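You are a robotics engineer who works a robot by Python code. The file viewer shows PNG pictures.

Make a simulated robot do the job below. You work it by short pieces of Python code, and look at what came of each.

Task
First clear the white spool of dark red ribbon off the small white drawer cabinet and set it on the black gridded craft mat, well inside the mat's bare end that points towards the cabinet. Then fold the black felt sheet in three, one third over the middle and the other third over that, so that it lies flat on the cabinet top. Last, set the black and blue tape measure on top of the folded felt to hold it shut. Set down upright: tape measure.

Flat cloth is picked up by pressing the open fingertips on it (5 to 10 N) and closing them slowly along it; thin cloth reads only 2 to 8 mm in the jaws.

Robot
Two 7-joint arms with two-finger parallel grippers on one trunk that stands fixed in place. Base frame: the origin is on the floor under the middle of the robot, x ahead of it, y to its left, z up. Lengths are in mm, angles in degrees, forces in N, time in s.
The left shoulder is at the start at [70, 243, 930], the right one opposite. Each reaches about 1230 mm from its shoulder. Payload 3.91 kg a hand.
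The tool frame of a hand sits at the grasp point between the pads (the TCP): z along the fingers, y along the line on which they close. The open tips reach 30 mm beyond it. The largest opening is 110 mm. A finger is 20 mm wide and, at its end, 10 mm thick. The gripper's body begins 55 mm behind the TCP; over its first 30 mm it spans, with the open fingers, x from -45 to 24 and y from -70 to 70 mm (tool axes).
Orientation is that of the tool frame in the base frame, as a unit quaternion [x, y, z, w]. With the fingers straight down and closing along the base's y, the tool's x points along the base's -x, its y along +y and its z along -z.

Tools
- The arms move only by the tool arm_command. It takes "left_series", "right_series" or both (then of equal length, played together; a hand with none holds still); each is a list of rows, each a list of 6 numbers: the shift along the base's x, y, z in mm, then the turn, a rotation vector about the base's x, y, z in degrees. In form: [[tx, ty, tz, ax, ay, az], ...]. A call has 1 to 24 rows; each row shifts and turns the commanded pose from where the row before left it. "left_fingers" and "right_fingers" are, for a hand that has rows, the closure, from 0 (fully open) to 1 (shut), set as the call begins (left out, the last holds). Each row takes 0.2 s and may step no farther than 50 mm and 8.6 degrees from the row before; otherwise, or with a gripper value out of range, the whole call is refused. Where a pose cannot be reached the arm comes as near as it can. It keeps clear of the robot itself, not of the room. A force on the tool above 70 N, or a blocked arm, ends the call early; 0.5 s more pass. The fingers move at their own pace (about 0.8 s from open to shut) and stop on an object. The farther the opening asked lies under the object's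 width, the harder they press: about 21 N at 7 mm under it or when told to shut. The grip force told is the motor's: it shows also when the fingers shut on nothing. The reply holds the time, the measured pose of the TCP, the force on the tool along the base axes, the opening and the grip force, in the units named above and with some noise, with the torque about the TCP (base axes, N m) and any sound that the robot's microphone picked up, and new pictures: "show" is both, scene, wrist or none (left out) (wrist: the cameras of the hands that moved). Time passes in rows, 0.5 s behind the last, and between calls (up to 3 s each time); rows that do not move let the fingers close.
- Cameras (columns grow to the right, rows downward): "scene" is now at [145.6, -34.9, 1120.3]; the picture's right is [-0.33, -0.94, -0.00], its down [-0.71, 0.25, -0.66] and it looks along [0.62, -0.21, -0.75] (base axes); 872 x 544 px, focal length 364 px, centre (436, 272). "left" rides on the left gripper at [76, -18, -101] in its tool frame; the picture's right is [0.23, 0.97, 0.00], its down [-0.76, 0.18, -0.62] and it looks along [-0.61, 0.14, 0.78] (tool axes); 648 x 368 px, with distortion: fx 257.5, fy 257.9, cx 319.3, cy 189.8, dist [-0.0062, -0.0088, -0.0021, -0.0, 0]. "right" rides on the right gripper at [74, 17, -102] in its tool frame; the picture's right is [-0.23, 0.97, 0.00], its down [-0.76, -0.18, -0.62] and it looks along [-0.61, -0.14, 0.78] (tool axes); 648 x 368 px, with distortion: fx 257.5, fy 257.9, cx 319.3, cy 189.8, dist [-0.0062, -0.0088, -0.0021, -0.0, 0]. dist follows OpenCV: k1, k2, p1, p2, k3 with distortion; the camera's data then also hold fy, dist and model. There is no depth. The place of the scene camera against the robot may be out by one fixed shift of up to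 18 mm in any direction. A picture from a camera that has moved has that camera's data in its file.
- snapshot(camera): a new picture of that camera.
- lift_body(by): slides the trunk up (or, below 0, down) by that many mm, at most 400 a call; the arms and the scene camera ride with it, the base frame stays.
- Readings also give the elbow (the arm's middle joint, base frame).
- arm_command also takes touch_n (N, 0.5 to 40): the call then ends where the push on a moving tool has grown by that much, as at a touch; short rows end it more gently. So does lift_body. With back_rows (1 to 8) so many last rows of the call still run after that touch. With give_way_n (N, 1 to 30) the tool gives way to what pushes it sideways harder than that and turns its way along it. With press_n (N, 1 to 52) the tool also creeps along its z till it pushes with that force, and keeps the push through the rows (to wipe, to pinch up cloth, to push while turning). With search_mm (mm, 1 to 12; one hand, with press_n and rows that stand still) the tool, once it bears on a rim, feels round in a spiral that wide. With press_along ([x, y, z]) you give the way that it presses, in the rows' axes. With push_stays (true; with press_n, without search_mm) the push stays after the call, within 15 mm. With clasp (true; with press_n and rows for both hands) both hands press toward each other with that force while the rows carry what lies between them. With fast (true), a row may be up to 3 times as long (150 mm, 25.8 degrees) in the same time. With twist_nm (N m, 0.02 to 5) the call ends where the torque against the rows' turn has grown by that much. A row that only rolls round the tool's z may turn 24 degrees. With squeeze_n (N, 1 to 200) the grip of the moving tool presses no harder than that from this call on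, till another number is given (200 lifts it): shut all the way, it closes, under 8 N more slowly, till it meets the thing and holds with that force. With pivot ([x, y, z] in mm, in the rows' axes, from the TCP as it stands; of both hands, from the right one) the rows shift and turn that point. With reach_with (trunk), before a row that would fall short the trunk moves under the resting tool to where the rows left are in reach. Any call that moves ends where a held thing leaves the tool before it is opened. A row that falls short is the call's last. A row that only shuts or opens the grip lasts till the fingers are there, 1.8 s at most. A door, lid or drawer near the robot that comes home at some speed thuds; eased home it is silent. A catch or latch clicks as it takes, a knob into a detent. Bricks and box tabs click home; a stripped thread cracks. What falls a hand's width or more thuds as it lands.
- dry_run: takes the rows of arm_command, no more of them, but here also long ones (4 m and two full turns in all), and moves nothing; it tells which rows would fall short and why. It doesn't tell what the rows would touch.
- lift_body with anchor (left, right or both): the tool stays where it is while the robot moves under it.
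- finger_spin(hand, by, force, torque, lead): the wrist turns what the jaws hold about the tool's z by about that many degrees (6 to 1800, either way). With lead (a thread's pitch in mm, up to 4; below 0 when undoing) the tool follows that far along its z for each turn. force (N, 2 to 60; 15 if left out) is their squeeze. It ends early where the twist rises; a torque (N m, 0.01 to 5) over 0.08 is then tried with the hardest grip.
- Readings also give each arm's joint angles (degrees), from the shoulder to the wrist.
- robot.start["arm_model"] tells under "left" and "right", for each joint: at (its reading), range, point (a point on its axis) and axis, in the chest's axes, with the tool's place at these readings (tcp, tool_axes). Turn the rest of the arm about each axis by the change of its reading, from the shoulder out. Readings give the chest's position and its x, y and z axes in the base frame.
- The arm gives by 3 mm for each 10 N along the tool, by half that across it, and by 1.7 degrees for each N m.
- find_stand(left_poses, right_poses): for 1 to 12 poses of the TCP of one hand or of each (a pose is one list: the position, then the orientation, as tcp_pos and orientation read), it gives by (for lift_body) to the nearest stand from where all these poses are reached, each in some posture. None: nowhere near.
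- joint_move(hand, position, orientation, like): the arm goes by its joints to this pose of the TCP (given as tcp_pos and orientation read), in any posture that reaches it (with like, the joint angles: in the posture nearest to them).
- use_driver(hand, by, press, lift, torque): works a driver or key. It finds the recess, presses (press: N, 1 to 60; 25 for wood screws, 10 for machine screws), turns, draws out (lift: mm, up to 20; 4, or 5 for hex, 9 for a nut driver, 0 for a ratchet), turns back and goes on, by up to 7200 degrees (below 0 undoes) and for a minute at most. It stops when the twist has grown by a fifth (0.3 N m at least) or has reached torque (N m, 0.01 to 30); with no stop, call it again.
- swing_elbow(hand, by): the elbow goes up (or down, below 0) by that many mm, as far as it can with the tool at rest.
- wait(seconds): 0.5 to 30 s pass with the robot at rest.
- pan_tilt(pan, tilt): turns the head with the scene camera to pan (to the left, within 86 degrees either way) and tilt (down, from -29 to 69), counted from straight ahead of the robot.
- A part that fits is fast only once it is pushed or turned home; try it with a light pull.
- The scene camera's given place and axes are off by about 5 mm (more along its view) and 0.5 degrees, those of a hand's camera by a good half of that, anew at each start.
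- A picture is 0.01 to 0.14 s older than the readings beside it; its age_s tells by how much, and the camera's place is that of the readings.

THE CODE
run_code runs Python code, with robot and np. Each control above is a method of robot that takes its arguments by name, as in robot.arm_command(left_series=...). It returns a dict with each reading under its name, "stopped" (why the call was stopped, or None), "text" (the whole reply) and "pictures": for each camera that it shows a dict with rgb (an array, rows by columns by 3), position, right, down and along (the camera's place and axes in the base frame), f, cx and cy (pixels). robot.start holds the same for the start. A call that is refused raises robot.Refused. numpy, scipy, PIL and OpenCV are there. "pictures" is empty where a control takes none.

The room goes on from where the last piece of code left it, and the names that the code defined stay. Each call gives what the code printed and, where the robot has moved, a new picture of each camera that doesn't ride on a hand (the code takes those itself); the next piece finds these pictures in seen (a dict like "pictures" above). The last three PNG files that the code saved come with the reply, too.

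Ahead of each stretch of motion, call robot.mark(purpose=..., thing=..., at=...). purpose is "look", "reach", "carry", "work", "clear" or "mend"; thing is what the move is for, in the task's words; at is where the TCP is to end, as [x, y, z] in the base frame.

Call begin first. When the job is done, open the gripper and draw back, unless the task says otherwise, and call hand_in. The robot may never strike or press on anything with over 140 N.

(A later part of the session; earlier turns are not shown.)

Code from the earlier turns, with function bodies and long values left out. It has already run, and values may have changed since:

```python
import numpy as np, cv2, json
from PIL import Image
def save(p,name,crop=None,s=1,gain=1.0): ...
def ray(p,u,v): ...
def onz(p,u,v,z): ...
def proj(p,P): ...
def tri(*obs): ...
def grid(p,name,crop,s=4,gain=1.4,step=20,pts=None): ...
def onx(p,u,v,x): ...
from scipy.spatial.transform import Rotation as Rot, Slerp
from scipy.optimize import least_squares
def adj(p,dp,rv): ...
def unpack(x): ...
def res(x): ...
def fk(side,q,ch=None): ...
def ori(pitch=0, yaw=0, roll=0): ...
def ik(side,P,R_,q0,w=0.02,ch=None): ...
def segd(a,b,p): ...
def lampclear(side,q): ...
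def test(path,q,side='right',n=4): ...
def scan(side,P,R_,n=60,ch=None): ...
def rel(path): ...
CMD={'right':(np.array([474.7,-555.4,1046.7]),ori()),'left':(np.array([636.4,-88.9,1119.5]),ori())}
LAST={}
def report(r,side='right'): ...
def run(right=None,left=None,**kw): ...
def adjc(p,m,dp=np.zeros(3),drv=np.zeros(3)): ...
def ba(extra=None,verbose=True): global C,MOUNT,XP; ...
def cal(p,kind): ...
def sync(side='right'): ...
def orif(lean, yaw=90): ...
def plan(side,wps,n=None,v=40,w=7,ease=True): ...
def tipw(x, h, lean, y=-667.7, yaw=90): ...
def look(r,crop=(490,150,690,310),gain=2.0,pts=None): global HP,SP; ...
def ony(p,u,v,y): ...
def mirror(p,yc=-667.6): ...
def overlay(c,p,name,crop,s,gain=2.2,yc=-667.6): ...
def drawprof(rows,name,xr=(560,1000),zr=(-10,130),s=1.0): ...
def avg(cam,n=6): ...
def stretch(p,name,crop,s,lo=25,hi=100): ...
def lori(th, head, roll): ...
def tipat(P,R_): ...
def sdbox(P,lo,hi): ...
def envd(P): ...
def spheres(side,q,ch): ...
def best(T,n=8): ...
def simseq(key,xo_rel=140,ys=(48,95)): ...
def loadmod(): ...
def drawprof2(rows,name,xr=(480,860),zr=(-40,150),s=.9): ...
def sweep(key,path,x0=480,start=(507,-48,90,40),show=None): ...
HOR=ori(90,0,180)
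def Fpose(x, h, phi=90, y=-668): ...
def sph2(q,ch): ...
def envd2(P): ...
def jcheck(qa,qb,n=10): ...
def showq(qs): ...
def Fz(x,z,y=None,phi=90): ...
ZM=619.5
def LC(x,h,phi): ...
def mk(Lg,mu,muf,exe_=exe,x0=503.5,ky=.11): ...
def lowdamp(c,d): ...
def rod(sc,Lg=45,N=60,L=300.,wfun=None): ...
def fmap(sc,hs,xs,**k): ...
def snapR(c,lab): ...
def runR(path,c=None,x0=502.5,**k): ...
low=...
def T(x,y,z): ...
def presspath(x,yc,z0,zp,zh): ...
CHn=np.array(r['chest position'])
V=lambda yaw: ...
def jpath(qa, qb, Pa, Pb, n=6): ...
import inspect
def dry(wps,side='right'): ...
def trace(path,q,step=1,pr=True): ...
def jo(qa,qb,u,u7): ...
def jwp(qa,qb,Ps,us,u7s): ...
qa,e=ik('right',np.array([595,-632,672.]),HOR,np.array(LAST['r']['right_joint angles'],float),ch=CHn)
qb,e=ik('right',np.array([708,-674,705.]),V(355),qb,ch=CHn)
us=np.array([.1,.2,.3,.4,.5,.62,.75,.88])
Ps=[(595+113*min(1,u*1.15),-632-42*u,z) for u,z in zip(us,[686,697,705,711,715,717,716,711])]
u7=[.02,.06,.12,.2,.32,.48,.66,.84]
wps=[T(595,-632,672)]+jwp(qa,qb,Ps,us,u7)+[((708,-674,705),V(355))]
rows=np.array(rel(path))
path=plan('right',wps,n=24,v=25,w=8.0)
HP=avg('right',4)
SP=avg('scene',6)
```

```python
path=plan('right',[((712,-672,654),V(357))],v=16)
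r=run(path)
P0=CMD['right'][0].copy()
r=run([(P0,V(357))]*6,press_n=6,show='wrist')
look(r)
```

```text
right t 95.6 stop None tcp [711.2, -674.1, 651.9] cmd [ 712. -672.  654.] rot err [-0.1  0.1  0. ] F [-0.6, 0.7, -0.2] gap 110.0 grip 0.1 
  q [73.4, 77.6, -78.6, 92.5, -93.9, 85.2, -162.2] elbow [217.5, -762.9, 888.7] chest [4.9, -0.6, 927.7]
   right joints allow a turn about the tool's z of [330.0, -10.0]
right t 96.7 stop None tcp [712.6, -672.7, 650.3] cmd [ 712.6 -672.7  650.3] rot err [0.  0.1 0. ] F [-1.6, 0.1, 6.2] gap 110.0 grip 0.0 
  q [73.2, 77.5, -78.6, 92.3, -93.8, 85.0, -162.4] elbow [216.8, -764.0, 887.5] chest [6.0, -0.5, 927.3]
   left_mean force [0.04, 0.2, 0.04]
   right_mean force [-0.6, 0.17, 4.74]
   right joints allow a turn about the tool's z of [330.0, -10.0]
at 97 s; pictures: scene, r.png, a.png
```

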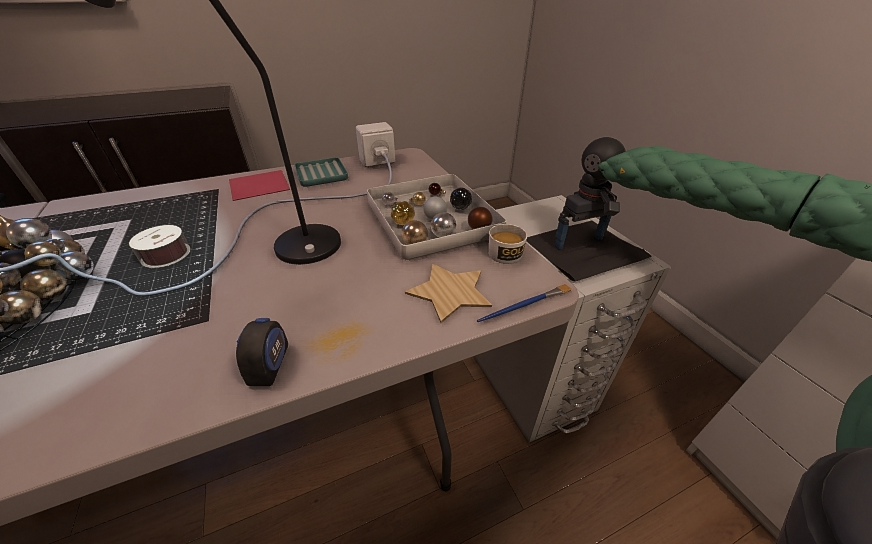

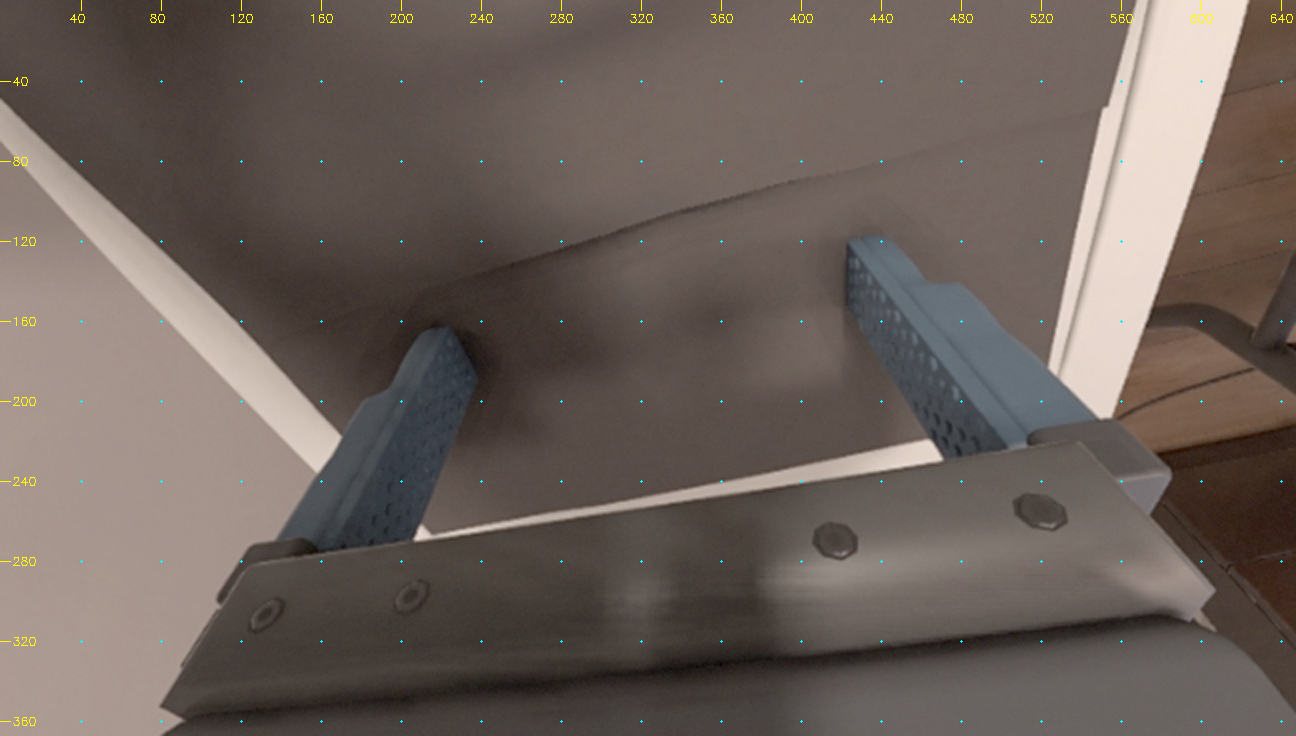

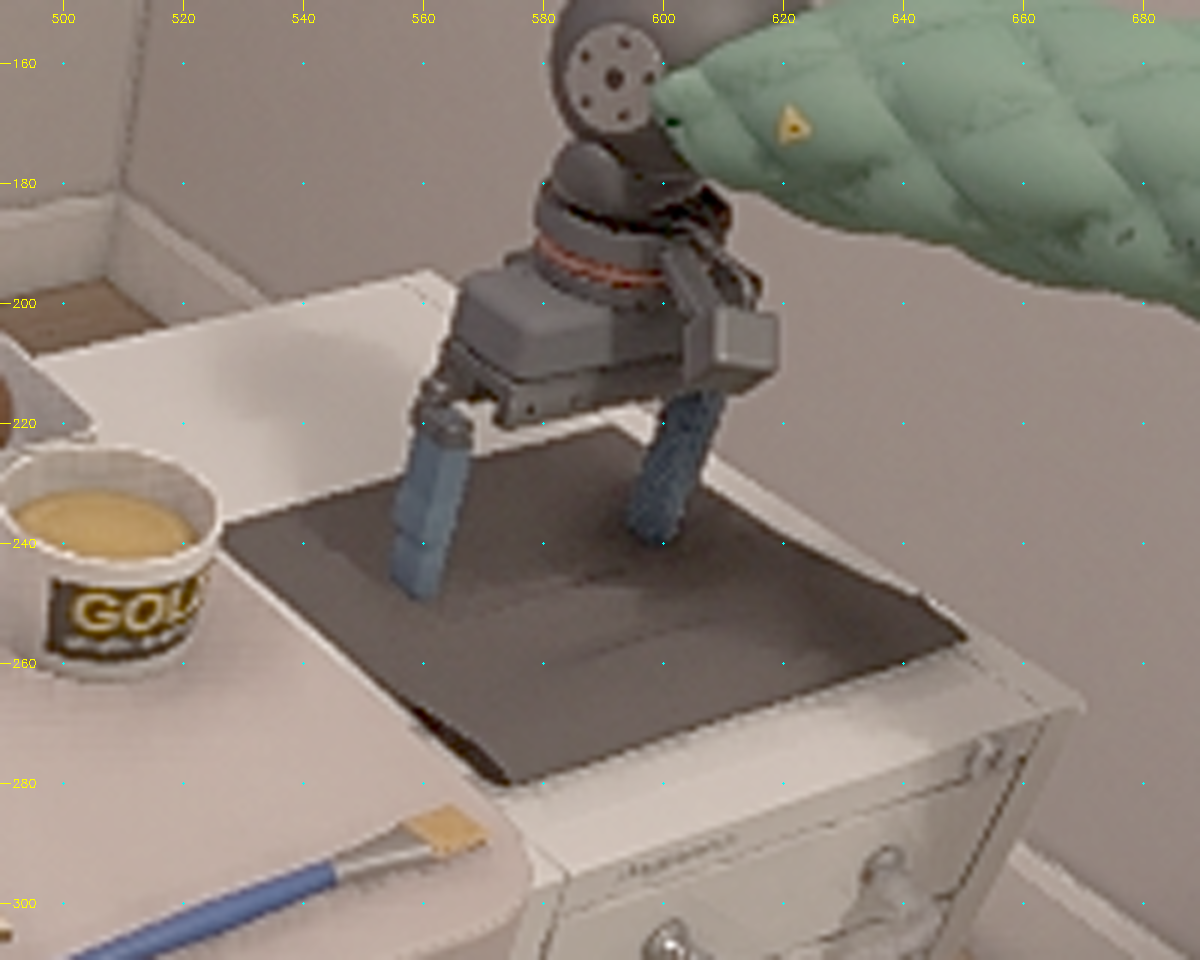

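```python
print(r['text'])
P0=CMD['right'][0].copy(); C0=np.array([692,-672,P0[2]])
off=P0-C0
ws=np.ones(24); ws[0]=ws[-1]=.4; ws[1]=ws[-2]=.75
U=np.r_[0,np.cumsum(ws)]/ws.sum()
sm=lambda t: np.clip(t,0,1)**2*(3-2*np.clip(t,0,1))
tpath=[]
for u in U:
    th=-180*u
    C=C0+np.array([6*sm(u/.25)-30*sm((u-.68)/.32),1*sm(u),0])
    tpath.append((C+Rot.from_euler('z',th,degrees=True).apply(off),V(357+th)))
rows=np.array(rel(tpath)); print(np.linalg.norm(rows[:,:3],axis=1).round(1),np.linalg.norm(rows[:,3:],axis=1).round(1),tpath[-1][0])
qe,mn=trace(tpath,np.array(r['right_joint angles'],float),3)
print(robot.dry_run(right_series=rel(tpath))['text'])
```

```text
clock: 96.7
left_tcp_pos: [459.5, 472.3, 1110.0]
left_orientation: [0.0, 1.0, 0.001, -0.001]
left_force: [0.1, 0.7, 0.5]
left_mean force: [0.04, 0.2, 0.04]
left_ft_torque: [0.0, 0.0, 0.0]
left_finger_gap: 110.0
left_grasp_force: 0.0
left_joint angles: [169.7, 77.2, -129.5, 120.2, -56.2, 115.6, -135.0]
left_elbow: [119.9, 765.5, 1067.0]
right_tcp_pos: [712.6, -672.7, 650.3]
right_orientation: [0.026, 1.0, 0.0, -0.001]
right_force: [-1.6, 0.1, 6.2]
right_mean force: [-0.6, 0.17, 4.74]
right_ft_torque: [0.06, 0.04, 0.04]
right_finger_gap: 110.0
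right_grasp_force: 0.0
right_joint angles: [73.2, 77.5, -78.6, 92.3, -93.8, 85.0, -162.4]
right_elbow: [216.8, -764.0, 887.5]
right joints allow a turn about the tool's z of: [330.0, -10.0]
trunk travel left (down, up): [-375.0, 565.0]
chest position: [6.0, -0.5, 927.3]
chest axes: [[1.0, 0.0, -0.0052], [0.0, 1.0, 0.0002], [0.0052, -0.0002, 1.0]]
head pan, tilt: [-23.9, 37.9]
[1.2 2.2 2.8 2.7 2.4 2.4 2.8 2.9 2.9 2.9 2.9 2.9 2.9 2.9 2.9 2.9 4.3 6.5
 7.8 8.  7.4 5.8 2.9 1.2] [3.2 6.1 8.1 8.1 8.1 8.1 8.1 8.1 8.1 8.1 8.1 8.1 8.1 8.1 8.1 8.1 8.1 8.1
 8.1 8.1 8.1 8.1 6.1 3.2] [ 647.4 -670.3  650.3]
0 [ 713. -673.  650.] [  73.   77.  -79.   91.  -94.   85. -163.] 0.0 clear [163.  -2. 193. 213. 158. 157.] elb [ 222. -758.  890.]
3 [ 713. -679.  650.] [  73.   77.  -79.   90.  -94.   85. -146.] 0.0 clear [172.  -2. 201. 202. 143. 157.] elb [ 222. -758.  889.]
6 [ 713. -686.  650.] [  73.   77.  -78.   90.  -94.   85. -123.] 0.0 clear [155.  -2. 184. 190. 123. 157.] elb [ 220. -758.  890.]
9 [ 706. -691.  650.] [ 72.  78. -78.  90. -94.  84. -99.] 0.0 clear [148.  -2. 177. 190. 105. 154.] elb [ 213. -761.  891.]
12 [ 697. -692.  650.] [ 72.  79. -78.  91. -94.  84. -75.] 0.0 clear [151.  -2. 180. 203.  94. 152.] elb [ 205. -763.  893.]
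15 [ 689. -690.  650.] [ 72.  79. -78.  93. -94.  84. -50.] 0.0 clear [164.  -2. 193. 224.  93. 150.] elb [ 197. -765.  895.]
18 [ 676. -684.  650.] [ 71.  81. -78.  95. -94.  84. -25.] 0.0 clear [184.  -2. 214. 215.  96. 147.] elb [ 186. -768.  897.]
21 [ 655. -677.  650.] [ 71.  83. -78.  98. -93.  83.   1.] 0.0 clear [168.  -2. 199. 198.  96. 143.] elb [ 167. -772.  903.]
24 [ 647. -670.  650.] [ 71.  83. -78. 100. -93.  83.  19.] 0.0 clear [159.  -2. 191. 188. 100. 142.] elb [ 162. -773.  904.]
every row is in reach
at 97 s; pictures: scene
```

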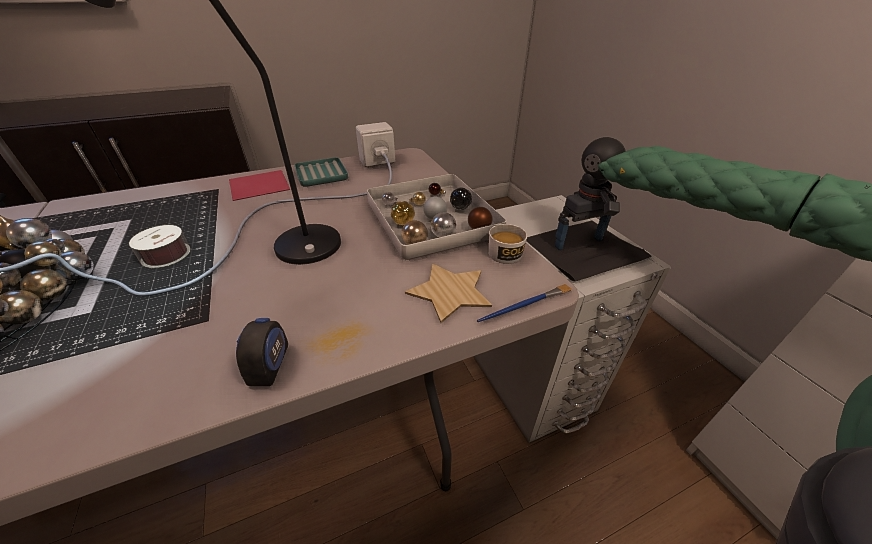

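```python
robot.mark(purpose='work',thing='black felt sheet',at=[647,-670,650])
r=run(tpath,press_n=6,show='wrist')
print(r['right_ft_torque'])
look(r)
```

```text
right t 102.0 stop None tcp [647.5, -669.8, 651.5] cmd [ 647.5 -669.8  651.5] rot err [-0.  -0.   0.3] F [0.5, -1.4, 7.2] gap 109.9 grip 0.2 
  q [65.1, 84.1, -71.8, 101.0, -93.9, 83.7, 19.5] elbow [158.8, -775.7, 902.4] chest [5.7, -0.6, 927.3]
   right joints allow a turn about the tool's z of [150.0, -190.0]
[0.16, -0.03, 0.02]
at 102 s; pictures: scene, r.png, a.png
```

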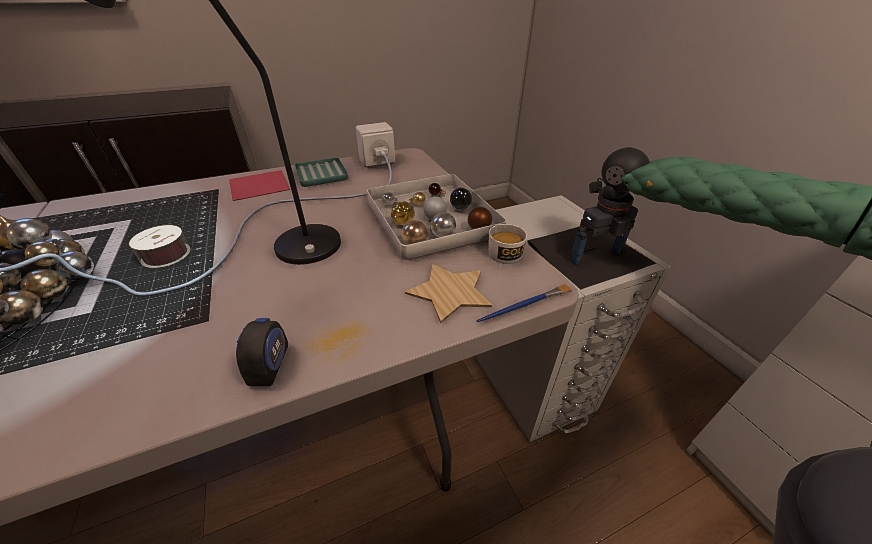

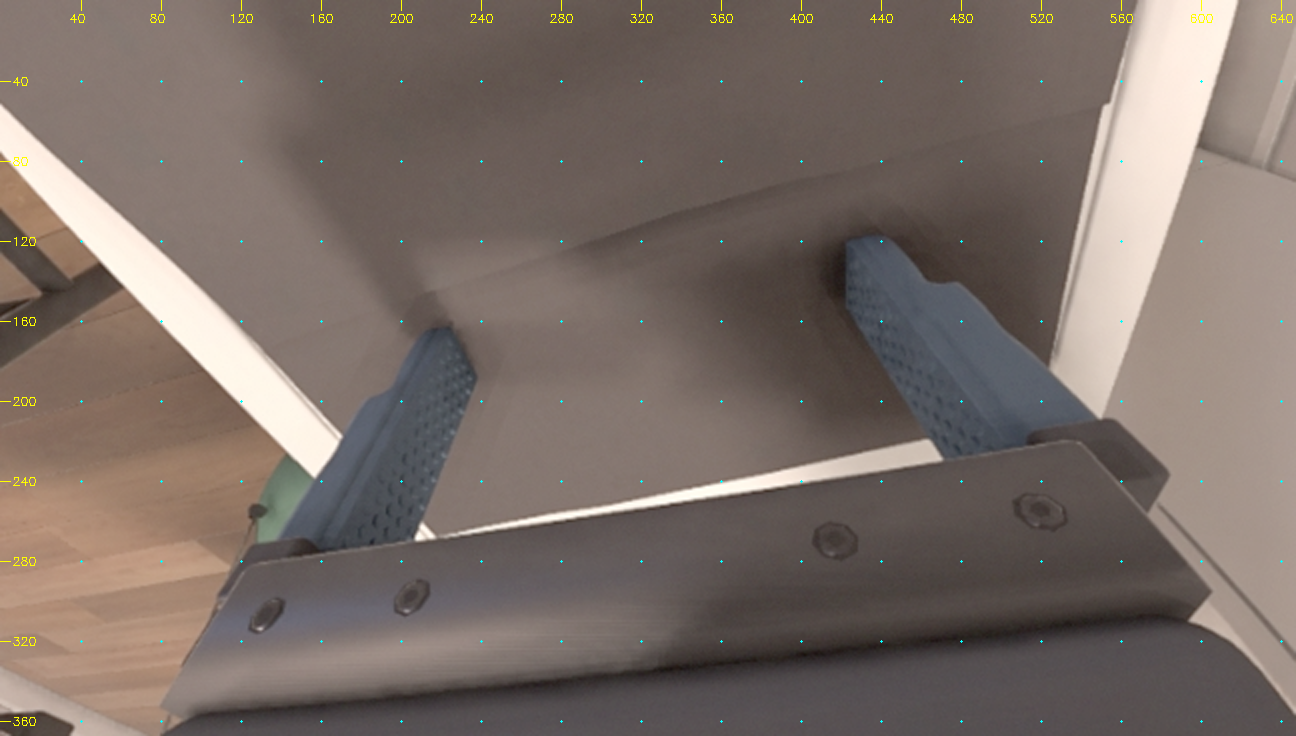

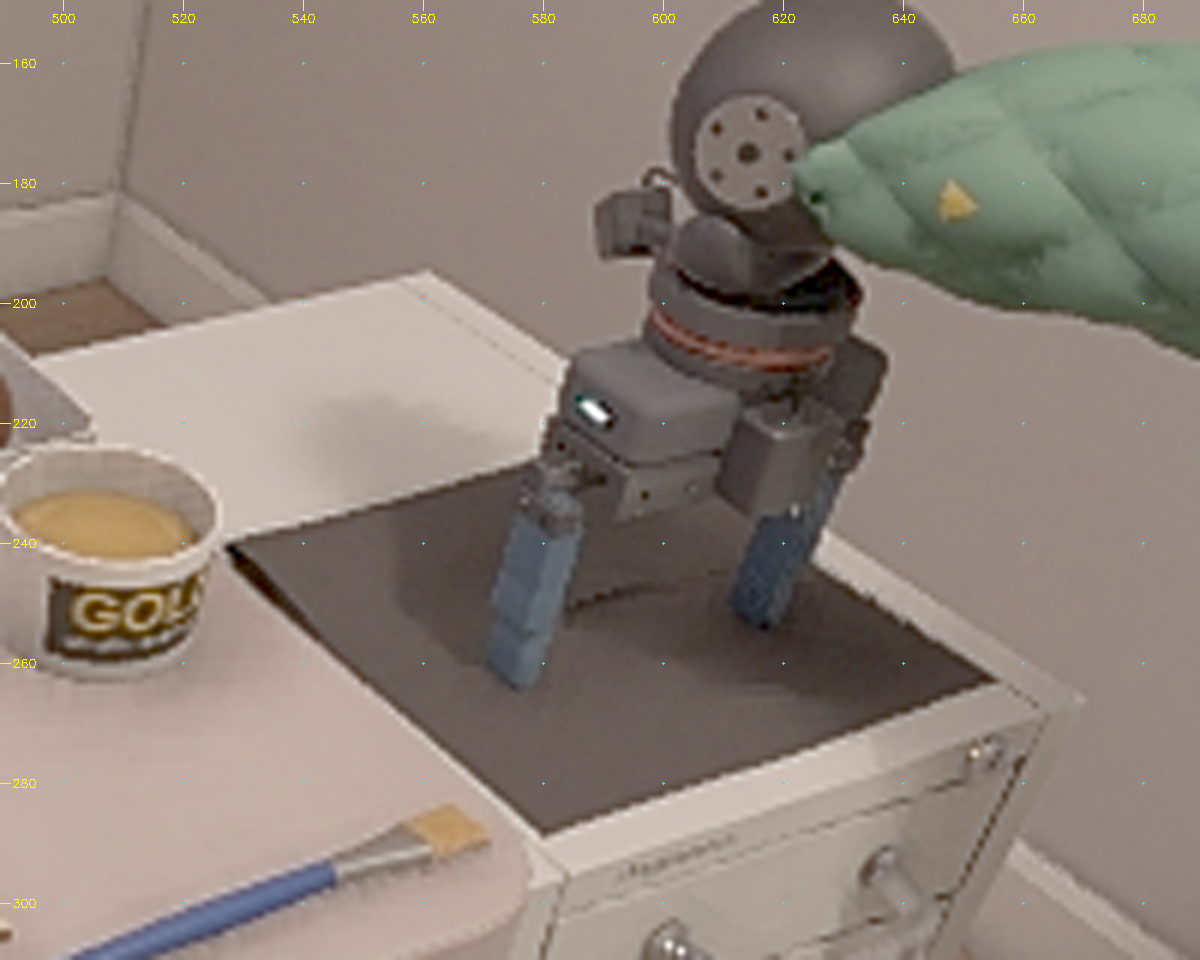

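```python
HP=avg('right',4); SP=avg('scene',6)
for n,u,v,z in [('free1',220,268,620),('free2',340,244.5,620),('free3',464,219.5,620),('flapR',552,53,623),('flap1',440,81,624),('flap2',340,108,626),('flap3',240,138,624),('R1',526,178,620),('R2',550,56,620),('R3',567,2,624),('L1',1,53,624),('L2',100,147,622),('L3',168,218,620),('cabR1',617,2,617.5),('cabR2',552,206,617.5),('cabL1',1,77,617.5),('cabL2',156,237,617.5)]:
    print(n,onz(HP,u,v,z).round(1))
for n,u,v,z in [('freeR',998,683,620),('freeL',541,835,620),('creaseL',225,545,623),('crease2',540,460,626),('cabFR',1087,702,617.5),('front1',570,876,617.5),('front2',1046,716,617.5)]:
    print('S',n,onz(SP,490+u/6-.5,150+v/6-.5,z).round(1))
import rod2
```

```text
free1 [ 562.  -558.5  620. ]
free2 [ 563.7 -663.9  620. ]
free3 [ 565.4 -755.4  620. ]
flapR [ 668.7 -786.6  623. ]
flap1 [ 670.2 -736.8  624. ]
flap2 [ 671.3 -688.5  626. ]
flap3 [ 669.4 -632.7  624. ]
R1 [ 592.9 -791.2  620. ]
R2 [ 666.3 -788.2  620. ]
R3 [ 688.4 -787.6  624. ]
L1 [ 739.3 -546.3  624. ]
L2 [ 685.7 -552.6  622. ]
L3 [ 625.4 -553.   620. ]
cabR1 [ 681.6 -815.   617.5]
cabR2 [ 558.5 -816.4  617.5]
cabL1 [ 731.9 -528.1  617.5]
cabL2 [ 608.5 -528.4  617.5]
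S freeR [ 575.2 -789.5  620. ]
S freeL [ 573.6 -559.8  620. ]
S creaseL [ 773.9 -561.2  623. ]
S crease2 [ 772.9 -729.3  626. ]
S cabFR [ 554.4 -815.2  617.5]
S front1 [ 554.  -556.7  617.5]
S front2 [ 554.3 -792.6  617.5]

import numpy as np
from scipy.linalg import solve
at 102 s; pictures: none, as the robot has not moved
```

```python
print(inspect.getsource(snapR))
import time
def folded(x0,**k):
    c=rod2.Rod(x0=x0,**k); a=np.zeros(c.N-1); a[65:68]=np.pi/3
    th=np.r_[0,np.cumsum(a)]; c.x=np.vstack([[x0,0],np.array([x0,0])+np.cumsum(np.c_[np.cos(th),np.sin(th)]*c.ds,0)]); c.a0=a.copy(); c.a0[65:68]*=.95
    return c
pp=low[:-2]+[(628,48,90),(628,27.5,90),(628,24,90)]
t0=time.time()
res={}
for nm,c in (('flat',rod2.Rod(x0=497.5,Lg=40,mu=.4,muf=1.5,ky=.11)),('fold',folded(497.5,Lg=40,mu=.4,muf=1.5,ky=.11))):
    c,row,dr=runR(pp,c=c); res[nm]=(c,row)
    i=np.argmin(c.x[:60,0]); print(nm,dr,'crease s',i*c.ds,'x',c.x[i].round(1),'edge',c.x[0].round(1),'other end',c.x[-1].round(1),'max x',c.x[:,0].max().round(1),time.time()-t0)
print(type(row[0]),np.shape(row[0]))
```

```text
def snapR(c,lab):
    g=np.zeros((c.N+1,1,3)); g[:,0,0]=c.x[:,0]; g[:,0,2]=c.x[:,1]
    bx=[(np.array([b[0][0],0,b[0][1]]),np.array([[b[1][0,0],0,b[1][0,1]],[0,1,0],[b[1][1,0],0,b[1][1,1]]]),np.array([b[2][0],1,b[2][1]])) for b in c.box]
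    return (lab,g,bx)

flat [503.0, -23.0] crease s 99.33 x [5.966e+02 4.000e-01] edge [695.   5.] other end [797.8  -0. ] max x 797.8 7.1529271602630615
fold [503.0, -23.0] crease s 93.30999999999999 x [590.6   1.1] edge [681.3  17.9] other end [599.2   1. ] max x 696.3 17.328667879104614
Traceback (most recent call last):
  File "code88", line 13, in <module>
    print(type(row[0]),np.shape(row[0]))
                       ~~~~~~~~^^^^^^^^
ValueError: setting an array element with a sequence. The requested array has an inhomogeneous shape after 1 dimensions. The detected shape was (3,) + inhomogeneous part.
at 102 s; pictures: none, as the robot has not moved
```

```python
def drawrows(rows,name,sc=1.6,xr=(480,810),zr=(-45,115),cols=4):
    W=int((xr[1]-xr[0])*sc);H=int((zr[1]-zr[0])*sc); ims=[]
    f=lambda p:(int((p[0]-xr[0])*sc),int((zr[1]-p[1])*sc))
    for lab,g,bx in rows:
        im=np.full((H,W,3),255,np.uint8); cv2.rectangle(im,f((550,-2.5)),f((950,-200)),(200,200,200),-1)
        for c_,R_,h in bx:
            pts=[c_+R_@(np.array([a,0,b])*h) for a,b in((-1,-1),(1,-1),(1,1),(-1,1))]
            cv2.polylines(im,[np.array([f((p[0],p[2])) for p in pts])],True,(0,100,200),1)
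        cv2.polylines(im,[np.array([f((p[0],p[2])) for p in g[:,0]])],False,(0,0,0),2); cv2.putText(im,lab,(5,14),0,.45,(200,0,0),1); cv2.rectangle(im,(0,0),(W-1,H-1),(150,150,150),1); ims.append(im)
    while len(ims)%cols: ims.append(np.full((H,W,3),255,np.uint8))
    Image.fromarray(np.vstack([np.hstack(ims[i:i+cols]) for i in range(0,len(ims),cols)])).save(name)
drawrows(res['fold'][1],'m1.png',cols=3,sc=1.4)
drawrows(res['flat'][1],'m2.png',cols=3,sc=1.4)
```

```text
at 102 s; pictures: m1.png, m2.png
```

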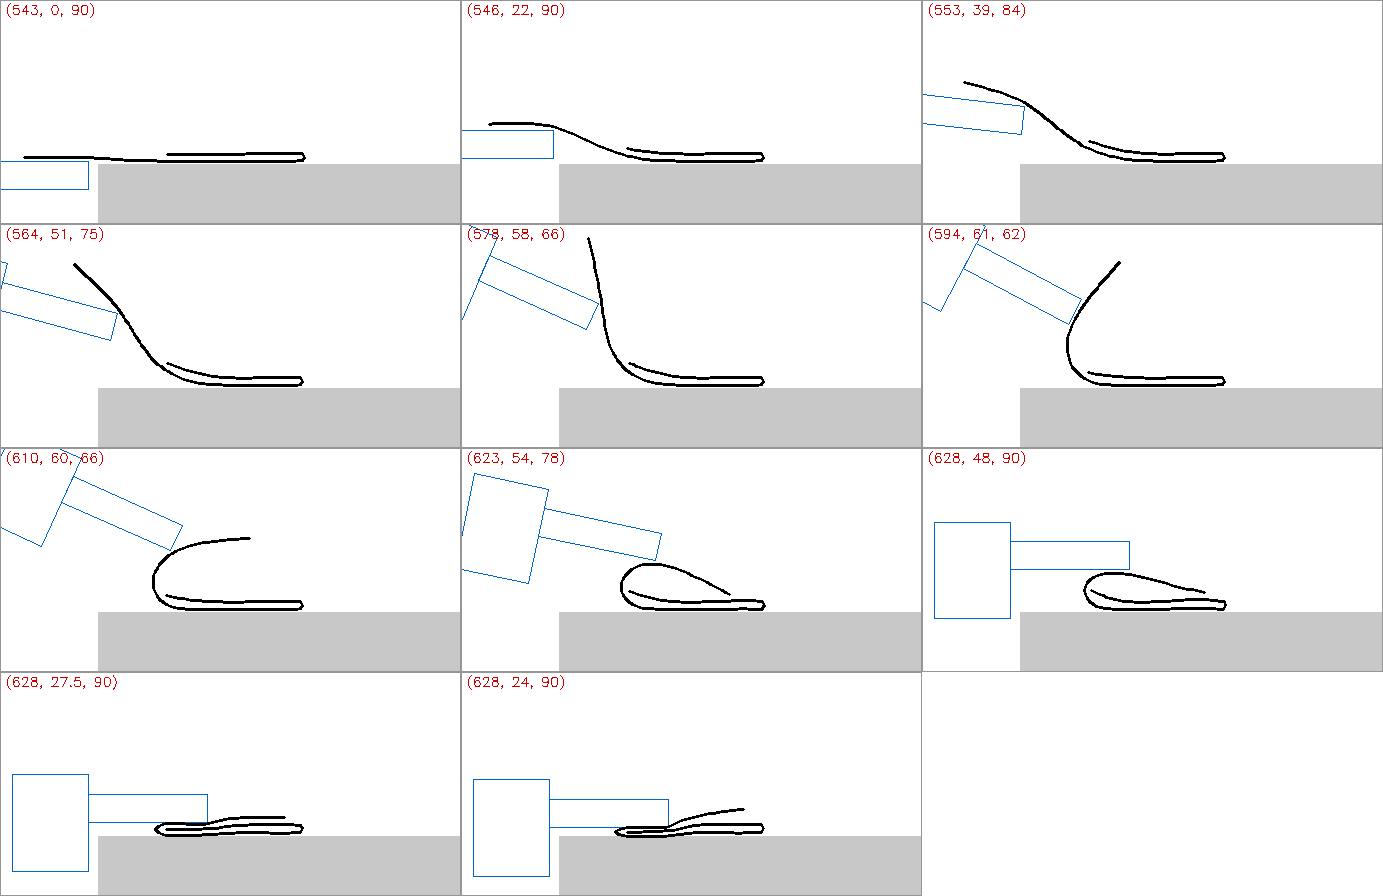

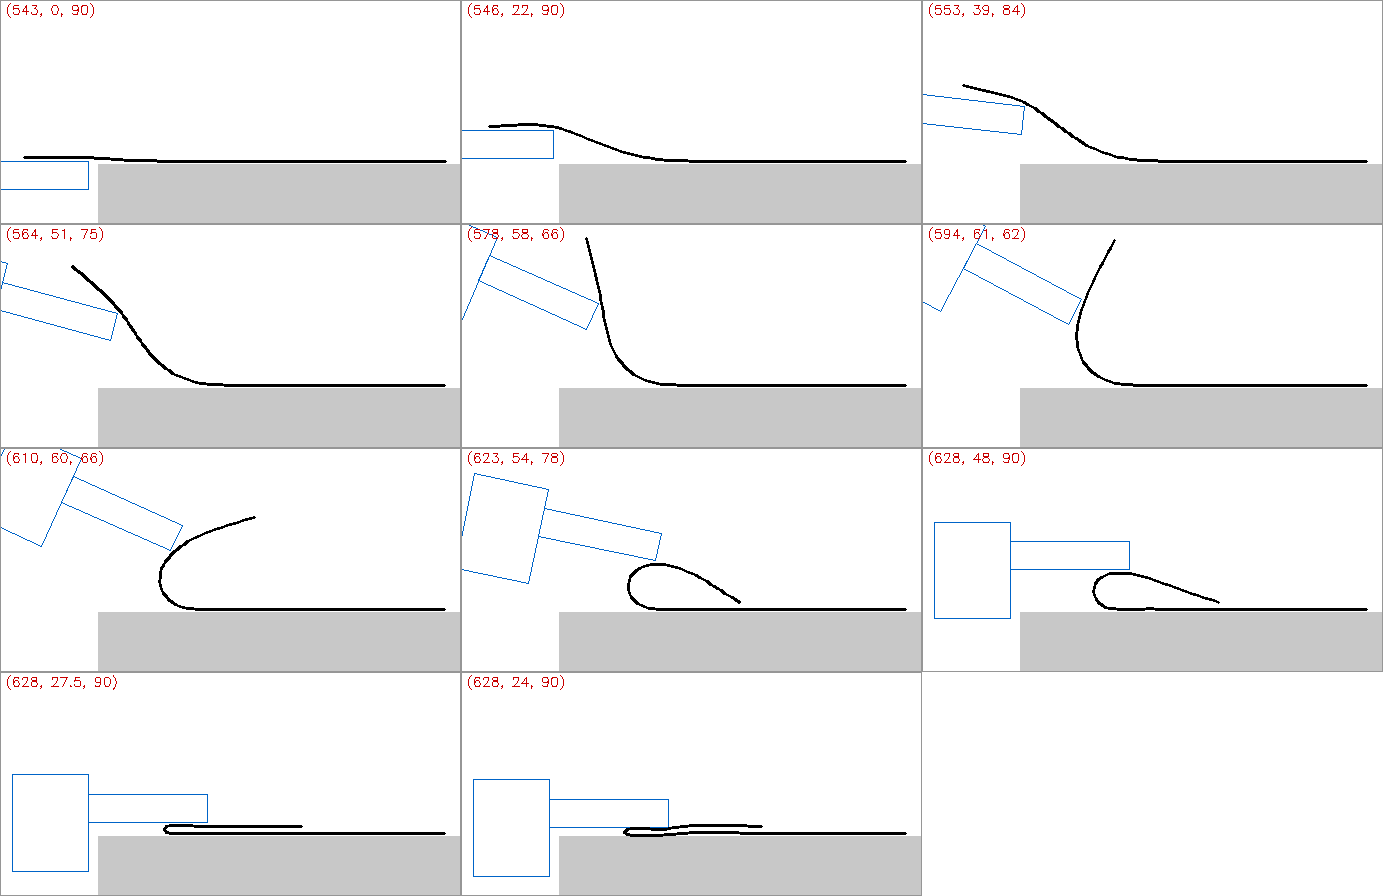

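```python
var={'base':low[:-2]+[(628,48,90)],
'lower':[(543,0,90),(546,21,90),(553,36,84),(564,47,75),(578,53,66),(594,56,62),(610,55,66),(623,51,78),(628,47,90)],
'mid':[(543,0,90),(546,22,90),(553,39,84),(564,51,75),(579,57,66),(596,58,60),(612,55,62),(625,50,74),(628,46,90)],
'far':[(543,0,90),(546,22,90),(553,39,84),(564,51,75),(579,57,66),(597,58,60),(616,56,62),(634,52,70),(630,46,90)]}
t0=time.time(); rows_=[]
for nm,p_ in var.items():
    for kw in (dict(Lg=40,mu=.4,muf=1.5,ky=.11),):
        c,row,dr=runR(p_+[(628,31,90)],c=folded(497.5,**kw))
        i=np.argmin(c.x[:60,0]); s1=(nm,kw,'crease s',round(i*c.ds),'x',c.x[i].round(1),'edge',c.x[0].round(1),'other end',c.x[-1].round(1),'max x',c.x[:,0].max().round(1))
        c.move(628,70,90,steps=50,hold=60); print(*s1,'released edge',c.x[0].round(1),round(time.time()-t0))
        rows_+= [row[5],row[-2],snapR(c,nm+' released')]
drawrows(rows_,'m1.png',cols=3,sc=1.4)
```

```text
base {'Lg': 40, 'mu': 0.4, 'muf': 1.5, 'ky': 0.11} crease s 93 x [591.7   4.4] edge [683.3  10.5] other end [598.8   4.1] max x 696.5 released edge [676.8  10.4] 12
lower {'Lg': 40, 'mu': 0.4, 'muf': 1.5, 'ky': 0.11} crease s 93 x [602.5   5.1] edge [694.6  10.5] other end [608.9   4.3] max x 706.6 released edge [687.3  10.4] 23
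mid {'Lg': 40, 'mu': 0.4, 'muf': 1.5, 'ky': 0.11} crease s 93 x [593.7   5.4] edge [685.9  10.6] other end [599.8   4.2] max x 697.5 released edge [678.2  10.4] 34
far {'Lg': 40, 'mu': 0.4, 'muf': 1.5, 'ky': 0.11} crease s 90 x [587.9   3.6] edge [675.9  10.3] other end [598.6   4.3] max x 696.4 released edge [671.3  10.2] 45
at 102 s; pictures: m1.png
```

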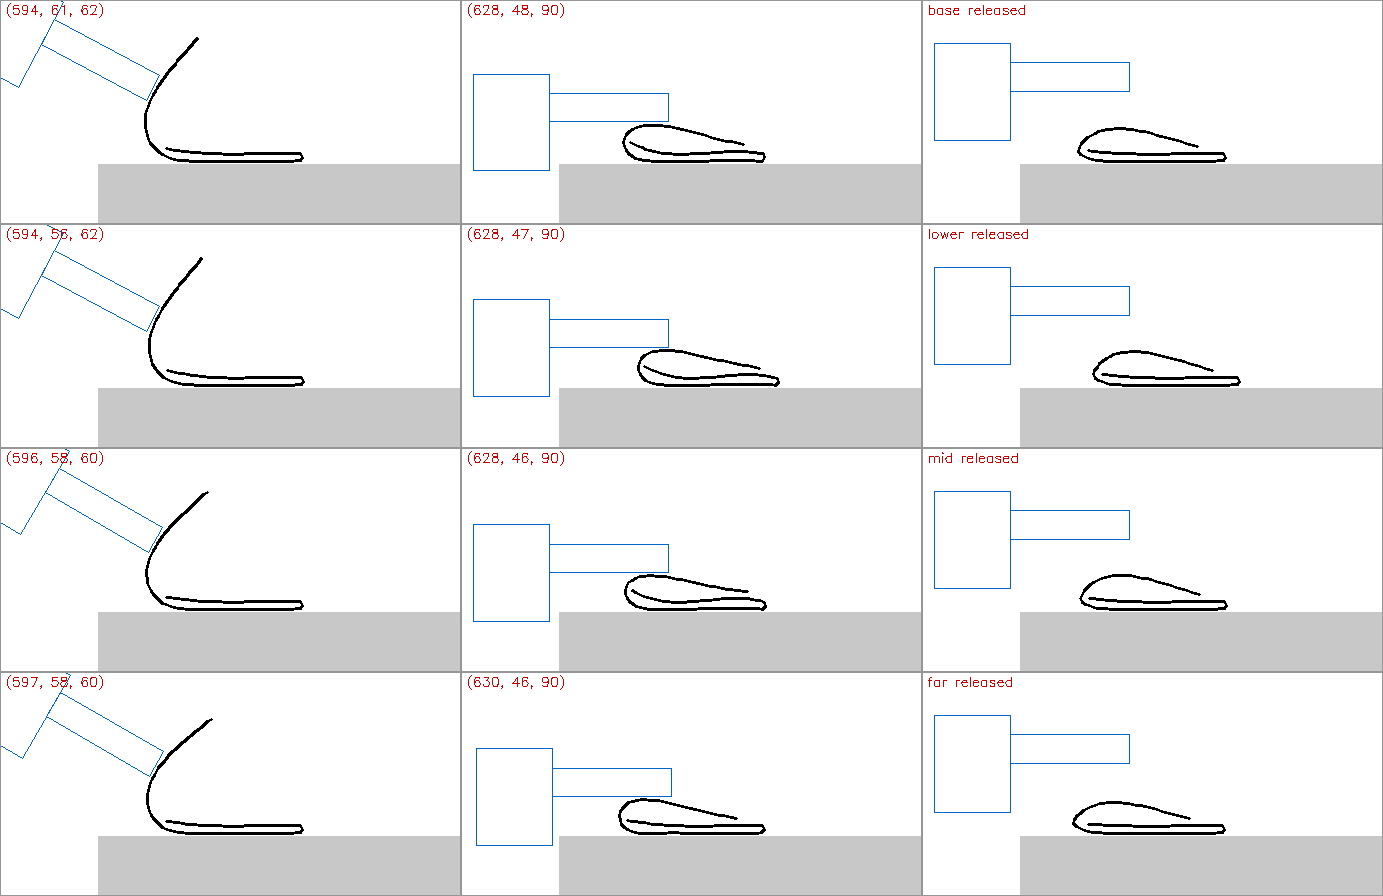

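```python
robot.mark(purpose='work',thing='black felt sheet',at=[579,-669.5,651])
CMD['right']=(CMD['right'][0],V(177))
path=plan('right',[((579,-669.5,CMD['right'][0][2]),V(176.4))],v=9)
r=run(path,press_n=6,show='wrist')
HP=avg('right',4); SP=avg('scene',6)
grid(HP,'r.png',(0,0,648,368),2,step=40,gain=1.8)
grid(SP,'a.png',(510,180,710,340),6,gain=2.0)
```

```text
right t 104.5 stop None tcp [578.9, -669.3, 652.0] cmd [ 578.9 -669.3  652. ] rot err [-0.  -0.1  0. ] F [1.9, -0.2, 6.2] gap 110.0 grip 0.0 
  q [62.4, 91.5, -72.1, 108.9, -92.7, 80.2, 21.2] elbow [95.8, -786.8, 930.4] chest [5.2, -1.5, 927.0]
   right joints allow a turn about the tool's z of [150.0, -190.0]
at 105 s; pictures: scene, r.png, a.png
```

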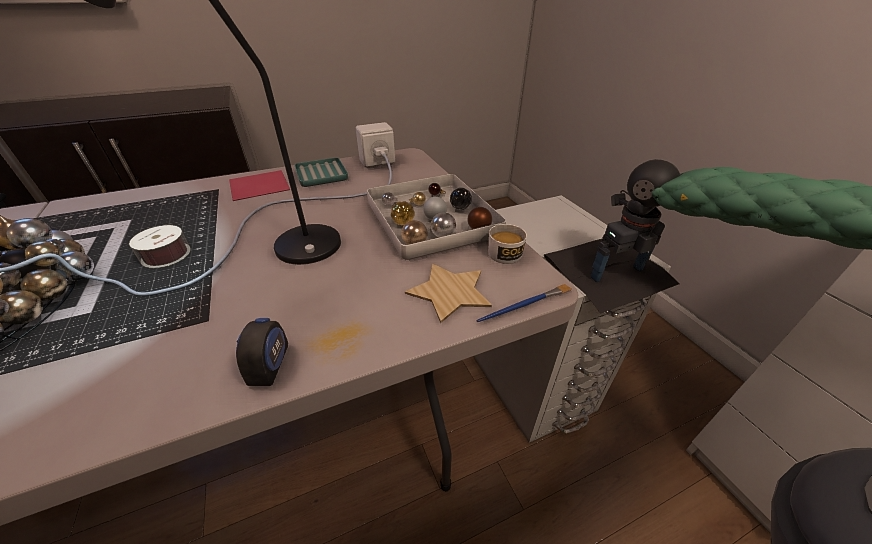

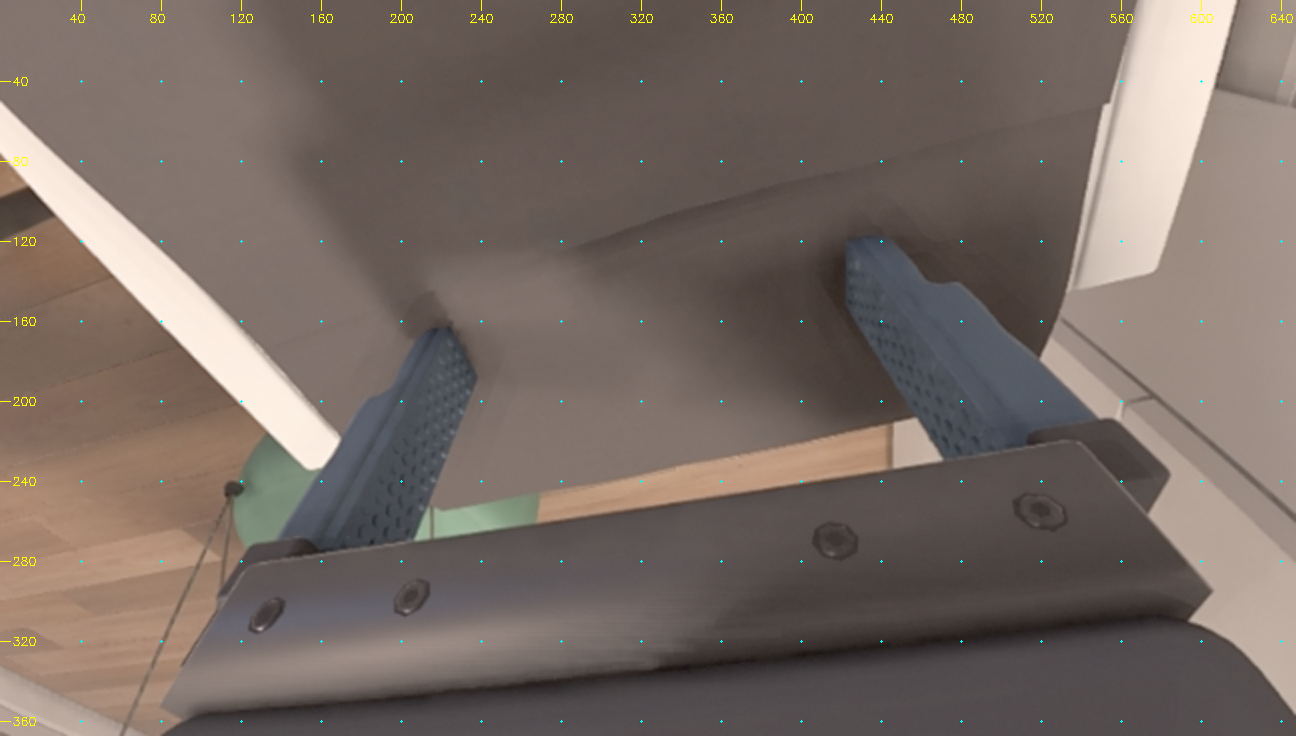

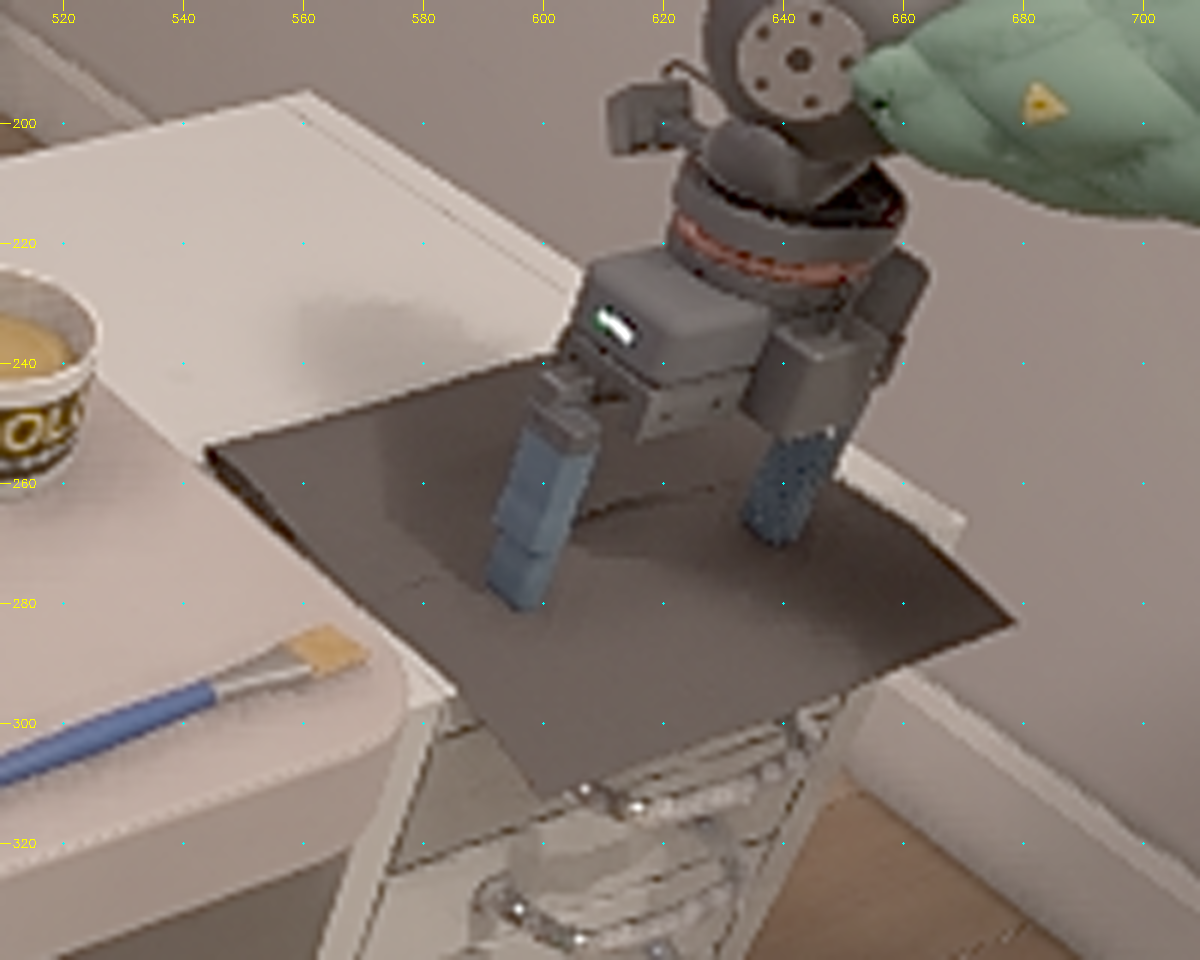

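```python
g=lambda u,v:(510+u/6-.5,180+v/6-.5)
print('R',ony(SP,*g(1018,622),-789.5).round(1),'L',ony(SP,*g(545,806),-559.5).round(1),'creaseL',onz(SP,*g(203,450),623).round(1),'cabFR',onz(SP,*g(968,518),617.5).round(1))
for n,u,v,z in [('flapR',552,52,623),('R1',533,145,620),('R2',550,56,620),('L2',100,146,622),('L3',168,218,620),('cabFR',579,136,617.5),('cabFL',155,236,617.5)]:
    print(n,onz(HP,u,v,z).round(1))
YC=-671.5
qn=np.array(r['right_joint angles'],float); CHn=np.array(r['chest position'])
qa,e=ik('right',np.array([579,-669.5,685.]),V(177),qn,ch=CHn)
Pb,Rb=Fz(472,640)
qb,e=ik('right',Pb,Rb,np.array([51,109,-100,124,-84,-54,-19.]),ch=CHn); print(qa.round(),qb.round(),e,Pb)
us=np.array([.1,.22,.35,.48,.6,.72,.82,.92])
Ps=[(579+(Pb[0]-579)*min(1,u*1.08),-670-u,z) for u,z in zip(us,[694,699,700,697,691,681,667,648])]
wps=[((579,-669.5,682),V(176.6))]+jwp(qa,qb,Ps,us,us)+[(Pb,Rb),Fz(478,600)]
path=plan('right',wps,v=20,w=7.5)
rows=np.array(rel(path)); print(len(rows),np.linalg.norm(rows[:,:3],axis=1).round(),np.linalg.norm(rows[:,3:],axis=1).round(1))
qe,mn=trace(path,qn,1)
print(robot.dry_run(right_series=rel(path))['text'])
p2=path[::2]+[path[-1]]+[Fz(505,587.5),Fz(543,596.5)]+[Fz(x,ZM+h,phi=f) for x,h,f in [low[1],low[3],low[4],low[5],low[6],low[7],(628,48,90),(628,24,90)]]
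print(len(p2),robot.dry_run(right_series=rel(p2))['text'])
```

```text
R [ 507.7 -789.5  610.8] L [ 505.7 -559.5  605.8] creaseL [ 706.2 -561.8  623. ] cabFR [ 556.  -817.8  617.5]
flapR [ 598.8 -786.3  623. ]
R1 [ 546.9 -789.3  620. ]
R2 [ 596. -788.  620.]
L2 [ 619.  -551.9  622. ]
L3 [ 558.1 -551.3  620. ]
cabFR [ 543.5 -816.4  617.5]
cabFL [ 542.8 -526.5  617.5]
[ 64.  91. -70. 108. -91.  84.  20.] [  49.  110. -103.  124.  -83.  -53.  -18.] 0.00014833248217195803 [ 442.  -671.5  630. ]
19 [ 7. 14. 14. 12. 10. 10. 10. 11. 11. 12. 13. 14. 16. 18. 18. 18. 19. 14.
  7.] [0.  0.1 3.5 7.  7.  7.  7.  7.  7.  7.  7.  7.  7.  6.6 6.1 6.5 0.  0.
 0. ]
0 [ 579. -669.  652.] [ 62.  91. -72. 108. -93.  81.  21.] 0.0 clear [158.  -0. 203. 189.  55. 133.] elb [  98. -782.  925.]
1 [ 579. -669.  659.] [ 63.  91. -72. 108. -92.  81.  21.] 0.0 clear [158.   7. 203. 189.  61. 133.] elb [  97. -782.  926.]
2 [ 579. -669.  673.] [ 63.  91. -71. 108. -92.  83.  21.] 0.0 clear [158.  21. 203. 189.  74. 133.] elb [  96. -782.  928.]
3 [ 577. -670.  687.] [ 64.  93. -71. 110. -91.  80.  20.] 0.0 clear [161.  34. 207. 190.  87. 133.] elb [  81. -782.  935.]
4 [ 566. -670.  693.] [ 64.  97. -72. 113. -91.  72.  17.] 0.0 clear [161.  39. 215. 191.  91. 133.] elb [  49. -782.  950.]
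5 [ 557. -670.  697.] [ 65. 100. -74. 115. -90.  63.  15.] 0.0 clear [160.  42. 220. 192.  93. 136.] elb [  19. -779.  963.]
6 [ 547. -670.  699.] [ 65. 103. -76. 117. -90.  54.  12.] 0.0 clear [160.  44. 224. 194.  94. 140.] elb [ -10. -775.  974.]
7 [ 536. -670.  700.] [ 66. 107. -79. 119. -90.  45.   9.] 0.0 clear [160.  45. 228. 196.  95. 146.] elb [ -38. -769.  983.]
8 [ 526. -670.  700.] [ 67. 110. -82. 121. -90.  36.   7.] 0.0 clear [159.  47. 233. 199.  97. 153.] elb [ -64. -762.  989.]
9 [ 514. -670.  698.] [ 68. 112. -86. 123. -90.  27.   4.] 0.0 clear [159.  49. 238. 203.  97. 160.] elb [ -87. -755.  993.]
10 [ 503. -671.  696.] [ 69. 114. -91. 124. -90.  18.   1.] 0.0 clear [159.  51. 245. 207.  96. 166.] elb [-108. -749.  994.]
11 [ 491. -671.  691.] [ 71. 116. -95. 125. -91.   8.  -1.] 0.0 clear [159.  54. 252. 211.  95. 172.] elb [-125. -743.  992.]
12 [ 479. -671.  685.] [ 65. 117. -96. 126. -83.  -5. -11.] 0.0 clear [160.  58. 259. 216.  91. 175.] elb [-124. -740. 1013.]
13 [ 466. -671.  675.] [  67.  117. -101.  126.  -86.  -15.  -11.] 0.0 clear [161.  63. 268. 221.  86. 177.] elb [-131. -738. 1006.]
14 [ 453. -671.  662.] [  68.  117. -107.  126.  -87.  -25.  -14.] 0.0 clear [164.  70. 278. 227.  79. 176.] elb [-132. -739.  998.]
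15 [ 443. -671.  647.] [  69.  116. -113.  126.  -87.  -34.  -17.] 0.0 clear [168.  76. 288. 231.  73. 172.] elb [-126. -743.  986.]
16 [ 442. -672.  629.] [  71.  113. -118.  124.  -87.  -44.  -19.] 0.0 clear [175.  76. 294. 231.  61. 163.] elb [-106. -752.  970.]
17 [ 444. -672.  610.] [  71.  111. -120.  122.  -87.  -47.  -19.] 0.0 clear [182.  74. 300. 230.  46. 158.] elb [ -91. -757.  963.]
18 [ 446. -672.  596.] [  71.  109. -121.  121.  -87.  -48.  -20.] 0.0 clear [188.  72. 304. 229.  36. 154.] elb [ -78. -761.  958.]
19 [ 448. -672.  590.] [  71.  108. -122.  121.  -87.  -49.  -20.] 0.0 clear [192.  70. 306. 228.  31. 152.] elb [ -72. -763.  955.]
every row is in reach
21 every row is in reach
at 105 s; pictures: scene
```

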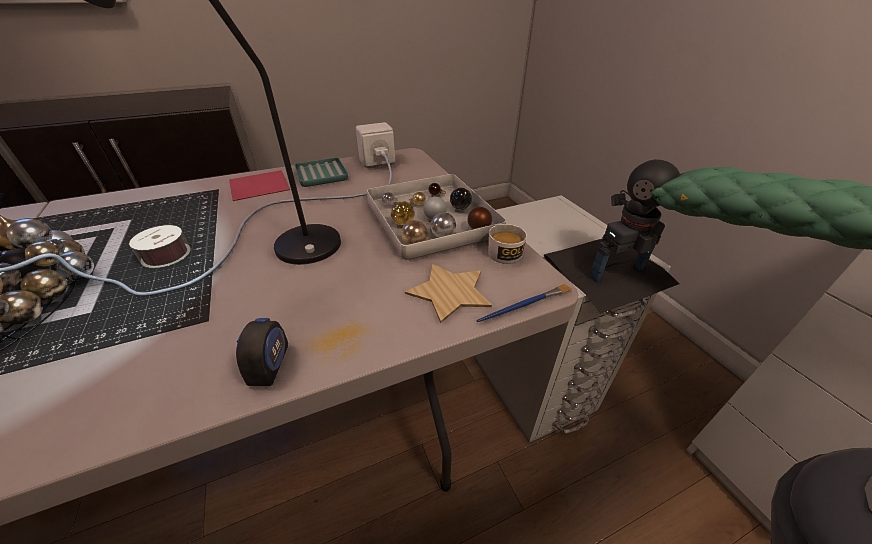

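```python
robot.mark(purpose='reach',thing='black felt sheet',at=[448,-671.5,590])
r=run(path,show='wrist')
HP=avg('right',4); SP=avg('scene',6)
grid(HP,'r.png',(0,0,648,368),2,step=40,gain=1.8)
grid(SP,'a.png',(510,180,710,340),6,gain=2.0)
```

```text
right t 109.1 stop None tcp [446.6, -671.3, 588.3] cmd [ 448.  -671.5  590. ] rot err [ 0.2  0.2 -0. ] F [0.4, 0.6, 0.0] gap 110.0 grip 0.0 
  q [118.2, 132.4, -142.9, 121.1, -115.5, -15.0, -7.2] elbow [-223.3, -655.9, 737.9] chest [1.6, -0.3, 928.5]
   right joints allow a turn about the tool's z of [190.0, -200.0]
at 109 s; pictures: scene, r.png, a.png
```

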